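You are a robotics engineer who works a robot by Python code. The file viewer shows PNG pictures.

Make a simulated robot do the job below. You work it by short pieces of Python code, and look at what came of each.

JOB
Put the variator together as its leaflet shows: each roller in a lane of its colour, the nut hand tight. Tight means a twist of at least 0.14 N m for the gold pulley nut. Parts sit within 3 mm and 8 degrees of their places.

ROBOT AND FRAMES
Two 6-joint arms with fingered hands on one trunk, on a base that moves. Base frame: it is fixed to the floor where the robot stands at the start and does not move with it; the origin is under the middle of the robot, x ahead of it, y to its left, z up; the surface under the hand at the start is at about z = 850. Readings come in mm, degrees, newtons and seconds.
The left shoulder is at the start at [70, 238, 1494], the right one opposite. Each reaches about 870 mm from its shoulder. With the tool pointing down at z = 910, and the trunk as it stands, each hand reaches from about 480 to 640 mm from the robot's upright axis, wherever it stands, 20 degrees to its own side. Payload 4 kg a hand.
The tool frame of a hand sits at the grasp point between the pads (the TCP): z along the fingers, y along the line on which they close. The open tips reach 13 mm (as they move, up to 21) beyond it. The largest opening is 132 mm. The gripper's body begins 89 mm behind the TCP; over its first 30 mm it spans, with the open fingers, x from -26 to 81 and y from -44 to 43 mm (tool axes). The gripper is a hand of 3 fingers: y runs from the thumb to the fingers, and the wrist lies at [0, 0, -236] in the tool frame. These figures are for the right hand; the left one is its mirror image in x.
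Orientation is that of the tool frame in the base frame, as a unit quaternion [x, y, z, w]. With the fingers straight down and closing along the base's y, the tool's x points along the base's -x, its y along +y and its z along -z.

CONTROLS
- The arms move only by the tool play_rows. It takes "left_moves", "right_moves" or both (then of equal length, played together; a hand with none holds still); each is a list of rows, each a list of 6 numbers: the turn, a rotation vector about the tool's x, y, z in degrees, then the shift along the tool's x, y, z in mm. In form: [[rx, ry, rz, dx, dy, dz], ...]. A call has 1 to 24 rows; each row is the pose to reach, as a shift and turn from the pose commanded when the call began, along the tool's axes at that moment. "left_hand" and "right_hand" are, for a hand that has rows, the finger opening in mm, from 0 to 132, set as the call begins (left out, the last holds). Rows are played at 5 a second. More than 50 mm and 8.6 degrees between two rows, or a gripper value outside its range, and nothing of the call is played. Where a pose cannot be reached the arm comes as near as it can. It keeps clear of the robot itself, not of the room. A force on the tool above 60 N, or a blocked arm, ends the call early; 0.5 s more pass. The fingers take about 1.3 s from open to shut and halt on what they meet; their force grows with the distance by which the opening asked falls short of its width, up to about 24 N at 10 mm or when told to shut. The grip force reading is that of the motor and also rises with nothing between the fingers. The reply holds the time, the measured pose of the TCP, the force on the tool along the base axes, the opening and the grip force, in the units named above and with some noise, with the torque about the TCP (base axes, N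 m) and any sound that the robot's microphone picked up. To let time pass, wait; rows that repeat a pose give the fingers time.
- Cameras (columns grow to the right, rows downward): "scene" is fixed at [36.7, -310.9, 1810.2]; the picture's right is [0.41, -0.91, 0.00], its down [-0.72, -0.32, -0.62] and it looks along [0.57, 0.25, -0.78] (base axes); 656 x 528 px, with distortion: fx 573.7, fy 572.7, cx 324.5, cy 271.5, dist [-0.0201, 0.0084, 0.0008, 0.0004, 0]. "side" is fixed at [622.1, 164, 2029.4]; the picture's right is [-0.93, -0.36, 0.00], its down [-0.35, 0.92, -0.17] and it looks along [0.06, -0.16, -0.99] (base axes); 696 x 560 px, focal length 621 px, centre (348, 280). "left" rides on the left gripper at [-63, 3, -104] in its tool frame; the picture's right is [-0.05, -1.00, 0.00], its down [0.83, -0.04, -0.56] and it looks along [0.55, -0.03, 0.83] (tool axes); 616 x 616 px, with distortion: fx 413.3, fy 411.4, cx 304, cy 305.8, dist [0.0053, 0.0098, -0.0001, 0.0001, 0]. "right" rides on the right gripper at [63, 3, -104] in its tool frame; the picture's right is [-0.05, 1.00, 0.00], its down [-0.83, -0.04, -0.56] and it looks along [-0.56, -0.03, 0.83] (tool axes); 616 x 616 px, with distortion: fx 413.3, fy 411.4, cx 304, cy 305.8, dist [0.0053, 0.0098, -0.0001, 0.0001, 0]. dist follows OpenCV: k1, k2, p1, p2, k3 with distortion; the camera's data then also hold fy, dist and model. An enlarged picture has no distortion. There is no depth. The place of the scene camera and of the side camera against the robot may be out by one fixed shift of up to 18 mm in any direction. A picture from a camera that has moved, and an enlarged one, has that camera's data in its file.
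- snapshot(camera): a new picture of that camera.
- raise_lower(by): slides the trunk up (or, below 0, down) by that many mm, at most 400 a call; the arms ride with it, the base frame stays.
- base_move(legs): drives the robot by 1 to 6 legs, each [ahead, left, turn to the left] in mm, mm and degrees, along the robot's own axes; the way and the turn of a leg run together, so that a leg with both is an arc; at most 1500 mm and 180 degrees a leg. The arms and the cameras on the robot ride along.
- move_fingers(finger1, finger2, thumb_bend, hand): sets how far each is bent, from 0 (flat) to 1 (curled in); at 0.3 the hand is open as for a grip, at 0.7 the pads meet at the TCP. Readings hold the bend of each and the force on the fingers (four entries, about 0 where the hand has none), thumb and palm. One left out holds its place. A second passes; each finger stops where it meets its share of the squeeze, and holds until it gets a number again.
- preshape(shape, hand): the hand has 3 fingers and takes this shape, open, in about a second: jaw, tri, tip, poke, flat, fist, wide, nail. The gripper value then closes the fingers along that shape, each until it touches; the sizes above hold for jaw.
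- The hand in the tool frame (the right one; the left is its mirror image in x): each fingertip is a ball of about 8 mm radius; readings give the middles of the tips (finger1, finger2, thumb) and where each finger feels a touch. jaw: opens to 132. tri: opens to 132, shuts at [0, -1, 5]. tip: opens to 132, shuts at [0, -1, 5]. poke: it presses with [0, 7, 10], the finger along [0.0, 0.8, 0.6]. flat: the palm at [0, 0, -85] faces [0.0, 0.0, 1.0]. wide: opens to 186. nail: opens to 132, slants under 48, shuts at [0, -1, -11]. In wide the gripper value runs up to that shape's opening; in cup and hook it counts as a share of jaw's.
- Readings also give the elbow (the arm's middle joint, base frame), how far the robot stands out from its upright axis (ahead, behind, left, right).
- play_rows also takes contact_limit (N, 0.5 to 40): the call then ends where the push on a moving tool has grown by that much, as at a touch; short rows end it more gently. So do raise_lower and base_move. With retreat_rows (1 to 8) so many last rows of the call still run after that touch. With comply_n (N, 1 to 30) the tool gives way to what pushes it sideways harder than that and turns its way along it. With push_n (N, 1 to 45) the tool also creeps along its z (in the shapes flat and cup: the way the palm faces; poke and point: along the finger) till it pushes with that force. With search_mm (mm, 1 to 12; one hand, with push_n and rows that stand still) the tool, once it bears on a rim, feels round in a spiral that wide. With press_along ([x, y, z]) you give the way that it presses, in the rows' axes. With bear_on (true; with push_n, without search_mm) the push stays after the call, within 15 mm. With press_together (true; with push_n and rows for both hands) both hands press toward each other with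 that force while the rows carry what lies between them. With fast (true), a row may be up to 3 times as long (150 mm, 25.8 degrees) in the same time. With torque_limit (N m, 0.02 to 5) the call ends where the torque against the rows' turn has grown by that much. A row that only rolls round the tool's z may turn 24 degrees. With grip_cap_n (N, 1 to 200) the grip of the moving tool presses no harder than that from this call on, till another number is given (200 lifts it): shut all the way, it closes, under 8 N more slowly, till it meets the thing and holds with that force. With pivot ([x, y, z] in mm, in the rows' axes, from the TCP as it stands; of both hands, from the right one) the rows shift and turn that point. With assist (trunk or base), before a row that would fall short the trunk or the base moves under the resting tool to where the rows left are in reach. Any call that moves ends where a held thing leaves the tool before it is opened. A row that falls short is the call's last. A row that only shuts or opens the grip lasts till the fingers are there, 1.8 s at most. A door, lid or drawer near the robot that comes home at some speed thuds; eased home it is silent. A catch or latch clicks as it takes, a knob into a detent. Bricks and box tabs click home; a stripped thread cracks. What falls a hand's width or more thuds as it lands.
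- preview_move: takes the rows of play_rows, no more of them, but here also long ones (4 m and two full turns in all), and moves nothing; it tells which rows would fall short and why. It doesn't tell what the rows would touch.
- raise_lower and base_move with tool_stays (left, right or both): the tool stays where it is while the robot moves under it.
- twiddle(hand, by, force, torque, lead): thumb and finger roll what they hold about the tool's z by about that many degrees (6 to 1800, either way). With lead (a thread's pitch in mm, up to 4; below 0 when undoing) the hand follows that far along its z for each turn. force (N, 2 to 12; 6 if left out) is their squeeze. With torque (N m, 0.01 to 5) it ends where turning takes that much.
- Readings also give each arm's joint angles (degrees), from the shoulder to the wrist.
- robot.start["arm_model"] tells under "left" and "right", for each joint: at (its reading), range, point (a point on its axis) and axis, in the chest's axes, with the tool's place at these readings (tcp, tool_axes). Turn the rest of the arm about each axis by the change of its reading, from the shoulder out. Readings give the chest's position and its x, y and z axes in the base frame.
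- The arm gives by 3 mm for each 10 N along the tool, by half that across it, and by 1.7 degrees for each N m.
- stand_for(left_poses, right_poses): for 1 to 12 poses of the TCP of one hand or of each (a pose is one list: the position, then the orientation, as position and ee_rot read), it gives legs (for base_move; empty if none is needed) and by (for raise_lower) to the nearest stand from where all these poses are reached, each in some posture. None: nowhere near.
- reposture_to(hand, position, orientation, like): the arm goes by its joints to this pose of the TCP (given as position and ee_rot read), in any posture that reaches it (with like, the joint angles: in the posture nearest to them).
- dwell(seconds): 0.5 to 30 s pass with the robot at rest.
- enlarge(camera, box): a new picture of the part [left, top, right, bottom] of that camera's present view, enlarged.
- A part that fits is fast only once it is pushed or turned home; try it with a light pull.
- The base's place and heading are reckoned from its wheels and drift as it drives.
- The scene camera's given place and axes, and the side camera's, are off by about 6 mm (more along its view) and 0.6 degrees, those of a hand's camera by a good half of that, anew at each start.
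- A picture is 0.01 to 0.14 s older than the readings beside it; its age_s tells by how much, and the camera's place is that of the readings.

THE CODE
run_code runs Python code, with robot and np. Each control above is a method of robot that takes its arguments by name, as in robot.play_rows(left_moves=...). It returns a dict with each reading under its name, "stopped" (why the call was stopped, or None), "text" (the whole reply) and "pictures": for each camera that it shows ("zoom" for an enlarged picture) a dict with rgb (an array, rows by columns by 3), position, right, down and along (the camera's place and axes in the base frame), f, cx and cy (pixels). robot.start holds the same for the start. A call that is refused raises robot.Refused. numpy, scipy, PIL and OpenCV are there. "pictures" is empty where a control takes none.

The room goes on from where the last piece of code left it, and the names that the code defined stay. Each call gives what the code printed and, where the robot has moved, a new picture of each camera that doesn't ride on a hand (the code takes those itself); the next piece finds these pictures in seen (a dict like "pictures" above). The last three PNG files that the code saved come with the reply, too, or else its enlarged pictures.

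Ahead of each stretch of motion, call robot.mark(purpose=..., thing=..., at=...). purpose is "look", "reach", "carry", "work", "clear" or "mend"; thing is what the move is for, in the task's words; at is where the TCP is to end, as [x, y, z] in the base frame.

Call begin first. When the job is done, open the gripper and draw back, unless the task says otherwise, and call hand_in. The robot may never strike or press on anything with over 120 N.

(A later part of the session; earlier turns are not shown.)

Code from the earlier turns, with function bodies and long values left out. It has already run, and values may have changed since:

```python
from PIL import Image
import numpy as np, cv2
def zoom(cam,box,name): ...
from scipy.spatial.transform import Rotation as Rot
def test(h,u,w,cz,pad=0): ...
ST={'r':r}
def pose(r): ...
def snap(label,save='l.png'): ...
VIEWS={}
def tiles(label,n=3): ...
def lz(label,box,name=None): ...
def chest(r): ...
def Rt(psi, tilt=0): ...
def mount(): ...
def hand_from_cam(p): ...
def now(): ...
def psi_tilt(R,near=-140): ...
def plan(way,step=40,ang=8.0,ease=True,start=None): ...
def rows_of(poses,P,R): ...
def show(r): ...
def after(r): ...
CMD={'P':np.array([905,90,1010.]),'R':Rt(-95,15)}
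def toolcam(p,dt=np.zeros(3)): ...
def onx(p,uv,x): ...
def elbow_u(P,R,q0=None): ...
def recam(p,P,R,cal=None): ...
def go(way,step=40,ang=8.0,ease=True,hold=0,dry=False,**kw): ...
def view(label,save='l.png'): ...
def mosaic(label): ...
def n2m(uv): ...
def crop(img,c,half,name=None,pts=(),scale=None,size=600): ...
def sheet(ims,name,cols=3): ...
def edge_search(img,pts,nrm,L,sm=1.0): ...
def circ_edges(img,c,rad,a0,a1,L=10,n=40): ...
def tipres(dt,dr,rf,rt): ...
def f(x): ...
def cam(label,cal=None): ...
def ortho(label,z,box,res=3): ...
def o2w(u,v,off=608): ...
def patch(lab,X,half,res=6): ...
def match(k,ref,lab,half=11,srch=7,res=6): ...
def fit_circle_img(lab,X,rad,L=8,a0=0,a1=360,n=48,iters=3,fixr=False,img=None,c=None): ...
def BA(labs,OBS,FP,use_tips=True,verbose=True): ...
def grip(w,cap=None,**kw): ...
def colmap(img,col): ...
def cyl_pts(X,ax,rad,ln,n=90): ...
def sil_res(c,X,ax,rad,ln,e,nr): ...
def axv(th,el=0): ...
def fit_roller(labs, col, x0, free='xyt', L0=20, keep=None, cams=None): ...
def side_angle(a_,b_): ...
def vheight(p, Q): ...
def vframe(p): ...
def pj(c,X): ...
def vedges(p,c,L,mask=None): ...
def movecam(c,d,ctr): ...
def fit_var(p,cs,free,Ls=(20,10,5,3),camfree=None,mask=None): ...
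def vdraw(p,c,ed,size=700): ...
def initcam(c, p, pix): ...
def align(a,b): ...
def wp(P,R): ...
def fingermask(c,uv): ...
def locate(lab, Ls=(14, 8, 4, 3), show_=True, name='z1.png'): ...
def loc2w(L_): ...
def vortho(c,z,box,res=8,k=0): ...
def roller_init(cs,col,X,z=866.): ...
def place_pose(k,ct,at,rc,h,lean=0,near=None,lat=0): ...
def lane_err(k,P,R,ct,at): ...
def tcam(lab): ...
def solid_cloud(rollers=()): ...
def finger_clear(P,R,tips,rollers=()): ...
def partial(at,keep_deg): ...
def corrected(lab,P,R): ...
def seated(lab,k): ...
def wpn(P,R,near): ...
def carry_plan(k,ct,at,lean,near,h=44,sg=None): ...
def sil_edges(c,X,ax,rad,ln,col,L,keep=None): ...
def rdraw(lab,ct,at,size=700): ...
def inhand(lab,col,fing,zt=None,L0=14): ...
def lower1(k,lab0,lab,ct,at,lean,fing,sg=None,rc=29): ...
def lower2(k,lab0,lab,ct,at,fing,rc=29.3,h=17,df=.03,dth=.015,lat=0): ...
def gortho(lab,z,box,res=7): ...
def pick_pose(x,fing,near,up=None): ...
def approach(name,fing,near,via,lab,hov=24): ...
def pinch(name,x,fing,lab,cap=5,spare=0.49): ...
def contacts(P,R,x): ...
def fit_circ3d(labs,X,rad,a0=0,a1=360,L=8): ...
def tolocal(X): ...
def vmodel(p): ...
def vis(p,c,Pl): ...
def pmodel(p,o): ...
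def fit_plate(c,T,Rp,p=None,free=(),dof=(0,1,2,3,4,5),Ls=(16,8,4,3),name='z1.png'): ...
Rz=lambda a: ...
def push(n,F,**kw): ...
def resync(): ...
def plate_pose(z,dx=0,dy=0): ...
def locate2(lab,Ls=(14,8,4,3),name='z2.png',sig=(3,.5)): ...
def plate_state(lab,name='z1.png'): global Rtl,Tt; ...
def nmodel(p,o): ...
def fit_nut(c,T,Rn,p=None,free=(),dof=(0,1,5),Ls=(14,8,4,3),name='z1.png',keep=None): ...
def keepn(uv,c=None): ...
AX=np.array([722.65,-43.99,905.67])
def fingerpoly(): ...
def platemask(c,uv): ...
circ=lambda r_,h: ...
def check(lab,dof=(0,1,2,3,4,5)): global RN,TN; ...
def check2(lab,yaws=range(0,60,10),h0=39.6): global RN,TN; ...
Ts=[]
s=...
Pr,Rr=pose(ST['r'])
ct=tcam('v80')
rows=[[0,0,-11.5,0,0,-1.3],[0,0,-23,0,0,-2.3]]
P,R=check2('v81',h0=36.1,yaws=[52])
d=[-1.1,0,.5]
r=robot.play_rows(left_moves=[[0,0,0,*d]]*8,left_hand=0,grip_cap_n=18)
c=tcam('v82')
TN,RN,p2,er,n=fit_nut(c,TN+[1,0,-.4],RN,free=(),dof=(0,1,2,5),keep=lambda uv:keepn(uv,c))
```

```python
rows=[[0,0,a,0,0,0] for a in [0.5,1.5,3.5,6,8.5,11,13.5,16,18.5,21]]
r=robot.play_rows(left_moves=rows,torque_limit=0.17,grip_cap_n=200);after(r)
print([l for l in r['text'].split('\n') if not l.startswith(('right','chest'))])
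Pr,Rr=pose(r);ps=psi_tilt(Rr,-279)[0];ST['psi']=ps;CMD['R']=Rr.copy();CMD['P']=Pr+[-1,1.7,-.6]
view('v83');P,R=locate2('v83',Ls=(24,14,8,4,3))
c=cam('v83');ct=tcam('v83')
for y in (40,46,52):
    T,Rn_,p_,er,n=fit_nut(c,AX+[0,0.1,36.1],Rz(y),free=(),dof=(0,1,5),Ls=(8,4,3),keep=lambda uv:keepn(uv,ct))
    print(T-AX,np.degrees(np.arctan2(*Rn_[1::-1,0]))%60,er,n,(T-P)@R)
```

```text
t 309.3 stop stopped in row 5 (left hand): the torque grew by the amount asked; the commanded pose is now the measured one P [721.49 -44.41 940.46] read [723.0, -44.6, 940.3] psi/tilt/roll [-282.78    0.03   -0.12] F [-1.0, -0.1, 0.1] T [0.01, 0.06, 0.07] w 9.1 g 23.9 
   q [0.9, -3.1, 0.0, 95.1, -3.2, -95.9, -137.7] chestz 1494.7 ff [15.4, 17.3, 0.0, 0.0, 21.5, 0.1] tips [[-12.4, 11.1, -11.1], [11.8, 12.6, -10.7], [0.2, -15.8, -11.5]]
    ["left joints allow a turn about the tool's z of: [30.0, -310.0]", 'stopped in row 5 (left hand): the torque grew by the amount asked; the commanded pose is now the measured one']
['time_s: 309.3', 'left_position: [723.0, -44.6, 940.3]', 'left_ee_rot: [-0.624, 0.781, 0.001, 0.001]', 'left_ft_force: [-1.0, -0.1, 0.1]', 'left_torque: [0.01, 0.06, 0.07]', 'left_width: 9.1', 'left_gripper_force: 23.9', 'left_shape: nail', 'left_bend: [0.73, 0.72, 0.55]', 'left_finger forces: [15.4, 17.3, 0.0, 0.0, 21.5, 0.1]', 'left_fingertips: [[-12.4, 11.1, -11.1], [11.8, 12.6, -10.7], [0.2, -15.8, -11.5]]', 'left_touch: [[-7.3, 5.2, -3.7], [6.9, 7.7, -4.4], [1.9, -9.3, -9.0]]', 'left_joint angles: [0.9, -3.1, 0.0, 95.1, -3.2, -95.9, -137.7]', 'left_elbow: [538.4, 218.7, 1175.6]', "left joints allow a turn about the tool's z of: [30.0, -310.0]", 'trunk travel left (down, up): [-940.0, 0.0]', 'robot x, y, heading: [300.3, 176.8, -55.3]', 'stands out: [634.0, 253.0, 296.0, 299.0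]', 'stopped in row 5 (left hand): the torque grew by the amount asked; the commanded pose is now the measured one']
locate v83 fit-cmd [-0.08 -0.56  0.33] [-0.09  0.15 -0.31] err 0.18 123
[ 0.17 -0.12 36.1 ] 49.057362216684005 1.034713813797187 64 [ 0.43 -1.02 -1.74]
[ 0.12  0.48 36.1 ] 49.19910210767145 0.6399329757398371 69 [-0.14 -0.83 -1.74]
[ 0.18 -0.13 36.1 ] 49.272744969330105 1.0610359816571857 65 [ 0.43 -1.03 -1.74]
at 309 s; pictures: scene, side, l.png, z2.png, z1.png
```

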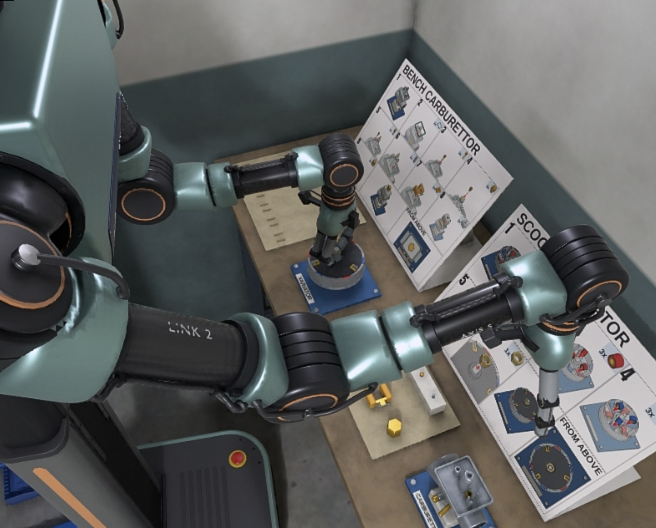

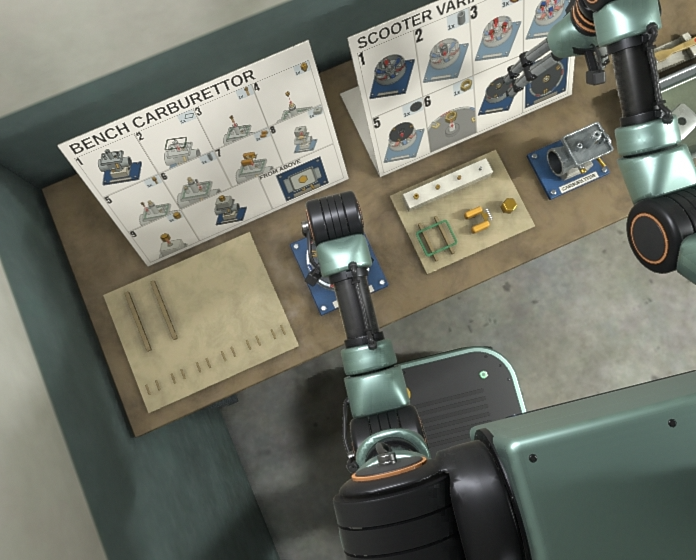

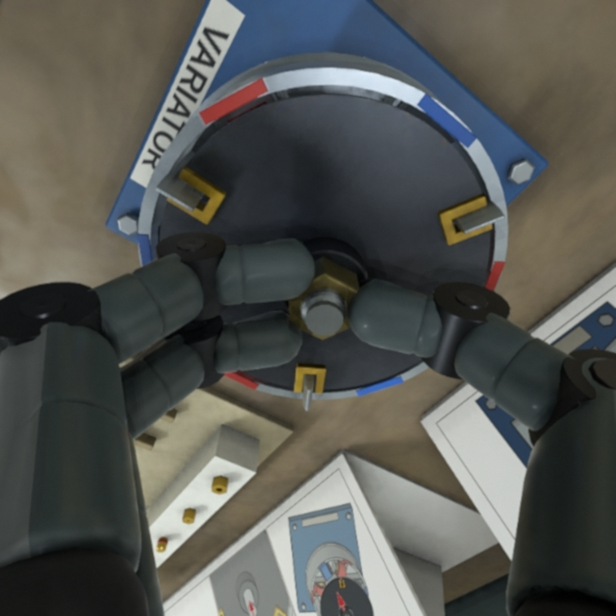

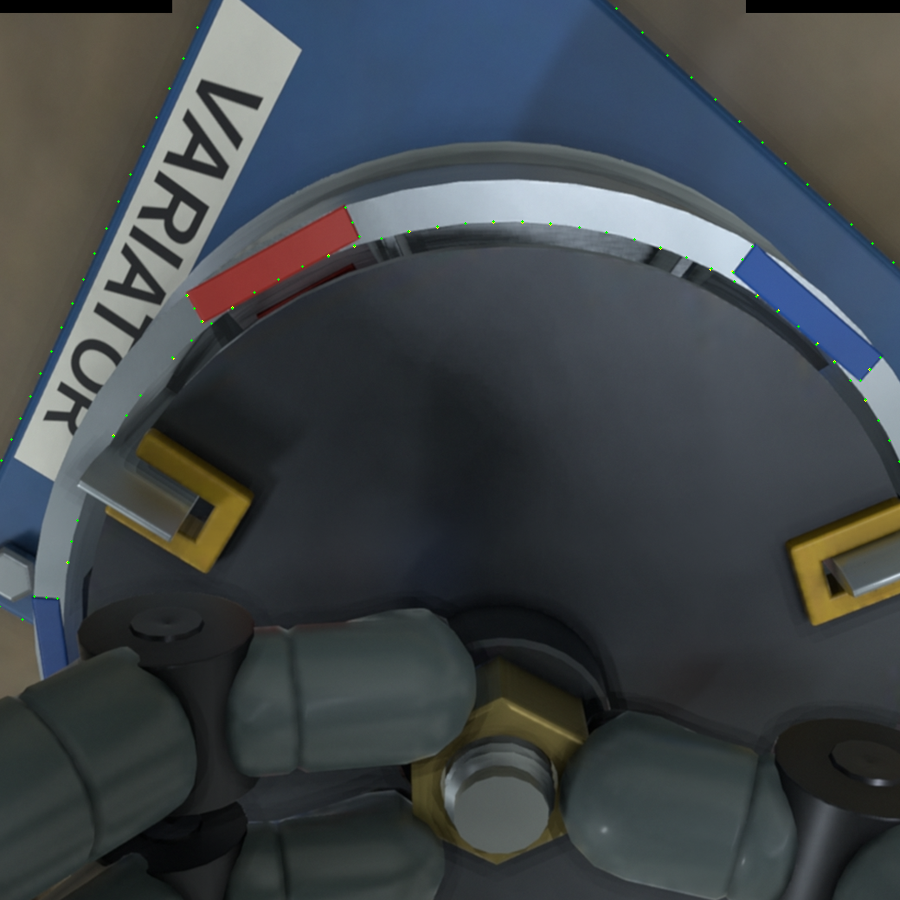

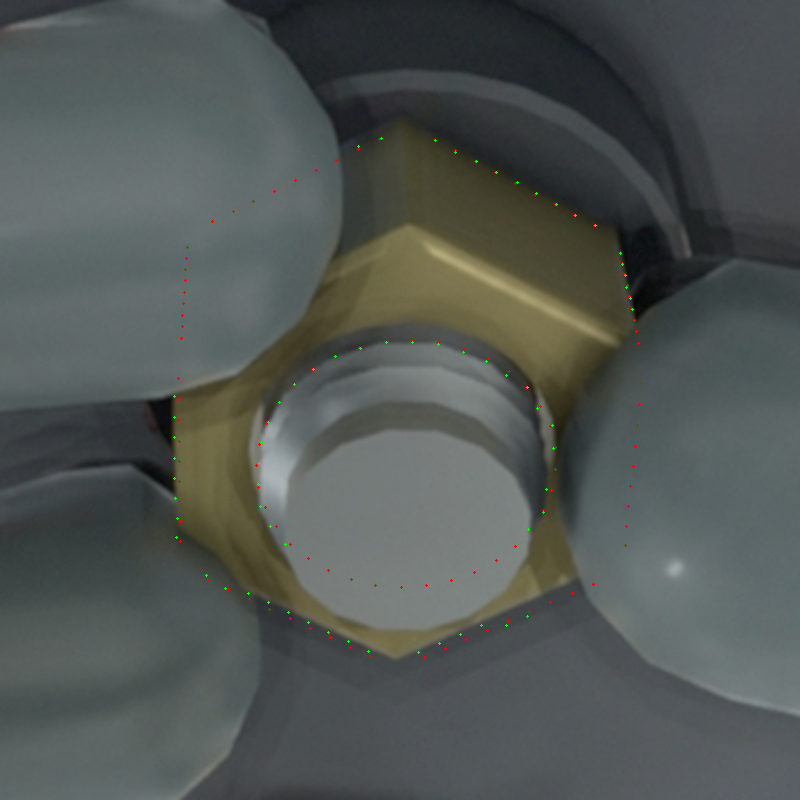

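```python
Pe=np.array([680.,18.,1050.])
robot.mark(purpose='clear',thing='gold pulley nut',at=Pe.tolist())
CMD['P']=pose(ST['r'])[0].copy()
ps=ST['psi'];P0=CMD['P']
way=[(P0[0],P0[1],P0[2]+28,ps,0,0),(P0[0]-12,P0[1]+17,P0[2]+75,ps+8,0,0),(*Pe,ps+25,0,0)]
ok=go(way,step=30,dry=True)
if ok:
    r=grip(30)
    r=go(way,step=30,left_hand=60)
view('v84')
```

```text
6 every row is in reach
t 310.6 stop None P [721.74 -44.33 940.42] read [723.3, -44.5, 940.3] psi/tilt/roll [-282.95    0.07   -0.05] F [-0.5, 0.2, -0.6] T [-0.01, 0.0, 0.0] w 28.6 g 0.1 
   q [0.9, -3.2, 0.0, 95.1, -3.3, -95.9, -137.9] chestz 1494.8 ff [0.1, 0.0, 0.0, 0.0, 0.0, 0.0] tips [[-12.6, 22.8, -9.8], [11.7, 22.5, -10.3], [0.2, -24.0, -11.7]]
    ["left joints allow a turn about the tool's z of: [30.0, -310.0]"]
t 312.4 stop None P [ 679.52   17.59 1047.84] read [681.0, 17.2, 1048.7] psi/tilt/roll [-257.92   -0.65    0.32] F [-0.9, 0.0, -0.9] T [0.02, -0.04, 0.02] w 59.7 g 0.1 
   q [-9.6, -6.4, 0.0, 125.6, -7.0, -115.0, -116.8] chestz 1494.8 ff [0.0, 0.0, 0.1, 0.0, 0.0, 0.0] tips [[-12.3, 37.2, -2.9], [12.6, 37.6, -3.4], [-0.4, -39.2, -3.4]]
    ["left joints allow a turn about the tool's z of: [0.0, 0.0]"]
at 312 s; pictures: scene, side, l.png
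```

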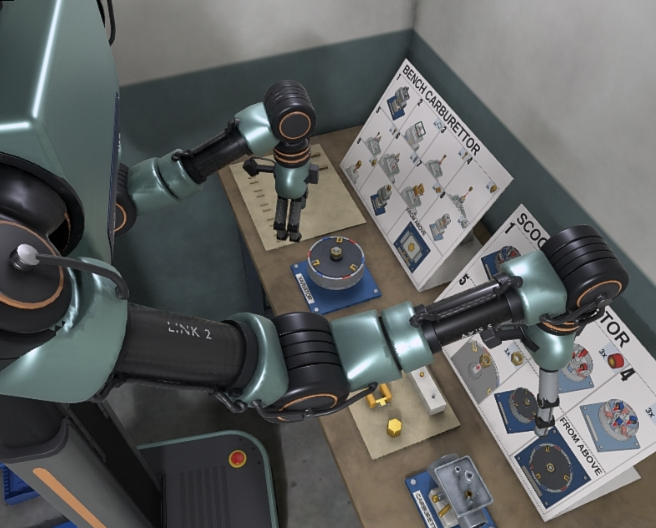

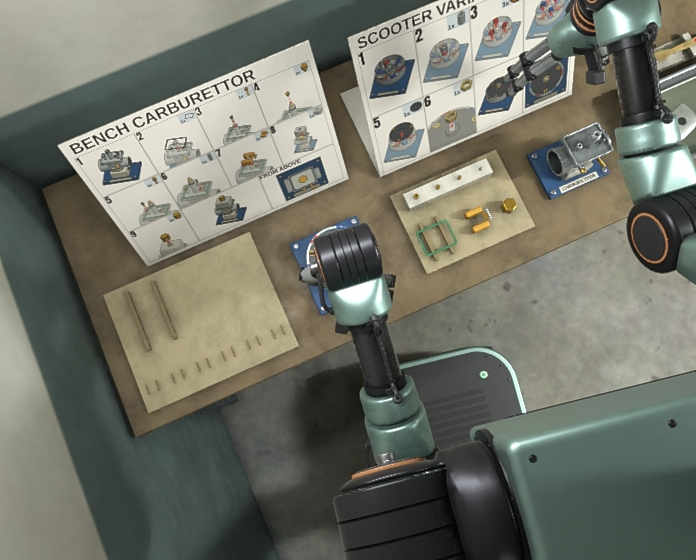

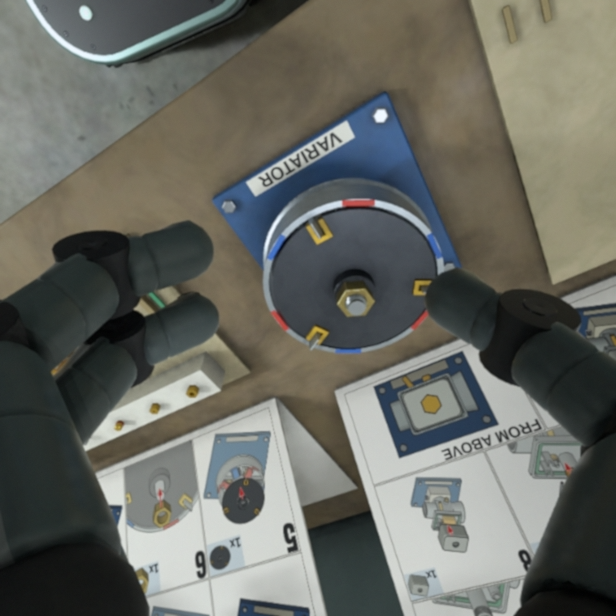

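```python
P,R=locate2('v84',Ls=(24,14,8,4,3),name=None)
c=cam('v84')
T,Rn_,p_,er,n=fit_nut(c,AX+[0,0.1,36.1],Rz(49),free=(),dof=(0,1,5),Ls=(4,3),name=None)
print(T-AX,np.degrees(np.arctan2(*Rn_[1::-1,0]))%60,er,n)
crop(c['rgb'],pj(c,(AX+[0,0,28])[None])[0],340,'f1.png',size=800)
zoom('scene',[290,225,385,320],'f2.png')
s0=robot.start['pictures']['side']['rgb'];s1=robot.snapshot(camera='side')['pictures']['side']['rgb']
Image.fromarray(np.hstack([s0,s1])).save('f3.png')
```

```text
locate v84 fit-cmd [-0.36  0.71 -1.12] [-0.45 -0.26 -0.53] err 0.14 95
[-0.14  0.32 36.1 ] 50.00486116785333 0.35605095847304 100
f2.png (527, 656, 3) {'position': array([  36.6, -310.9, 1810.2]), 'right': array([ 0.41, -0.91,  0.  ]), 'down': array([-0.72, -0.32, -0.62]), 'along': array([ 0.57,  0.25, -0.78]), 'f': 3178.5, 'cx': 256.0, 'cy': 258.0, 'age_s': 0.111}
at 312 s; pictures: f1.png, f2.png, f3.png
```

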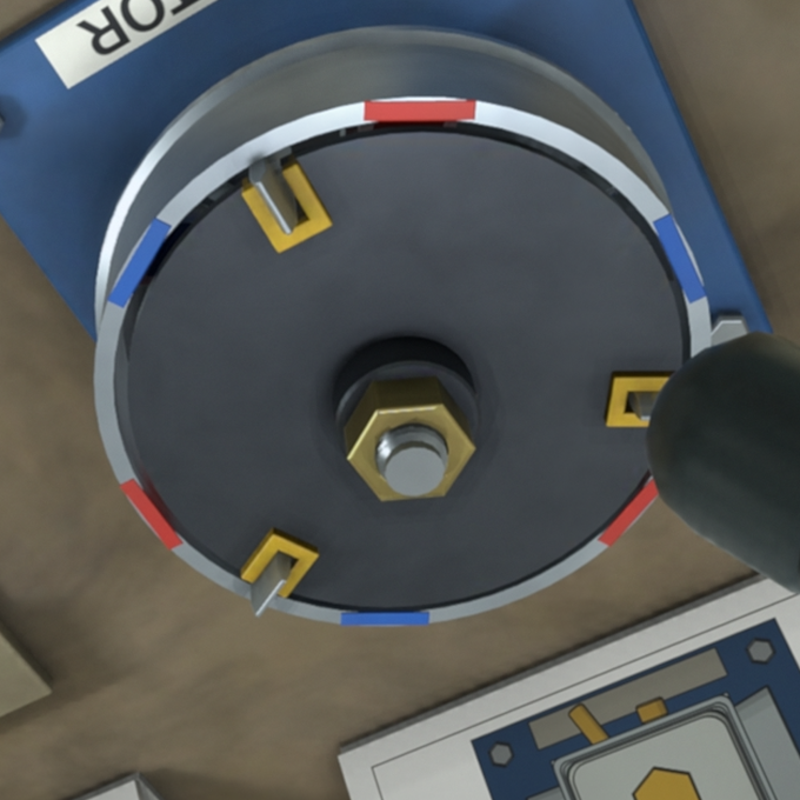

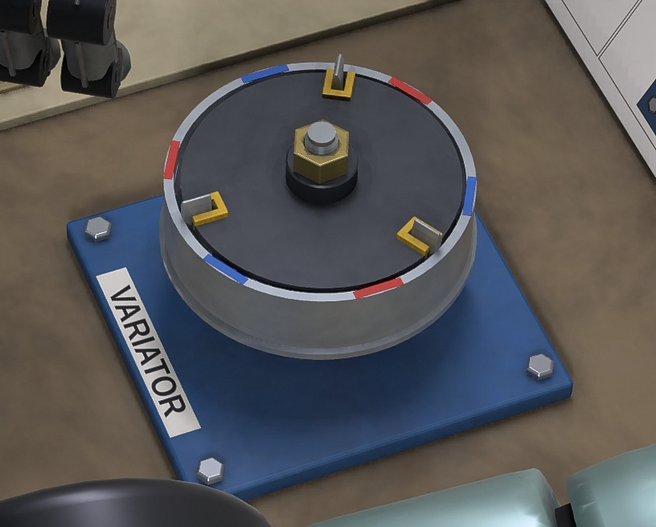

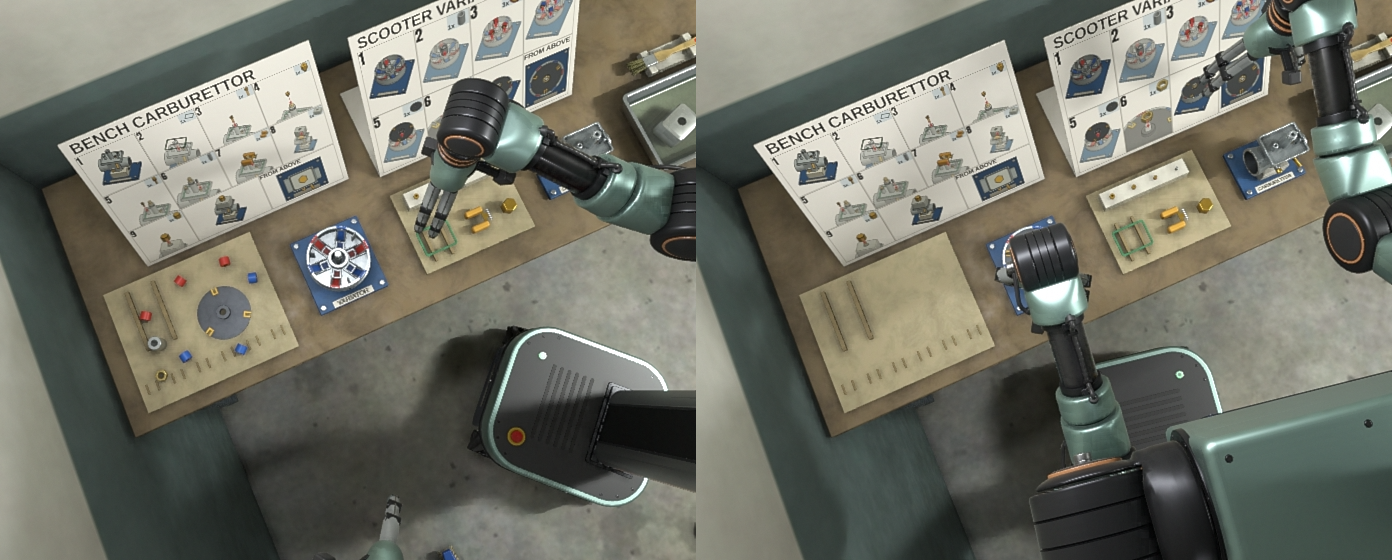

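Request:
hand_in()

```text
Handed in.
```

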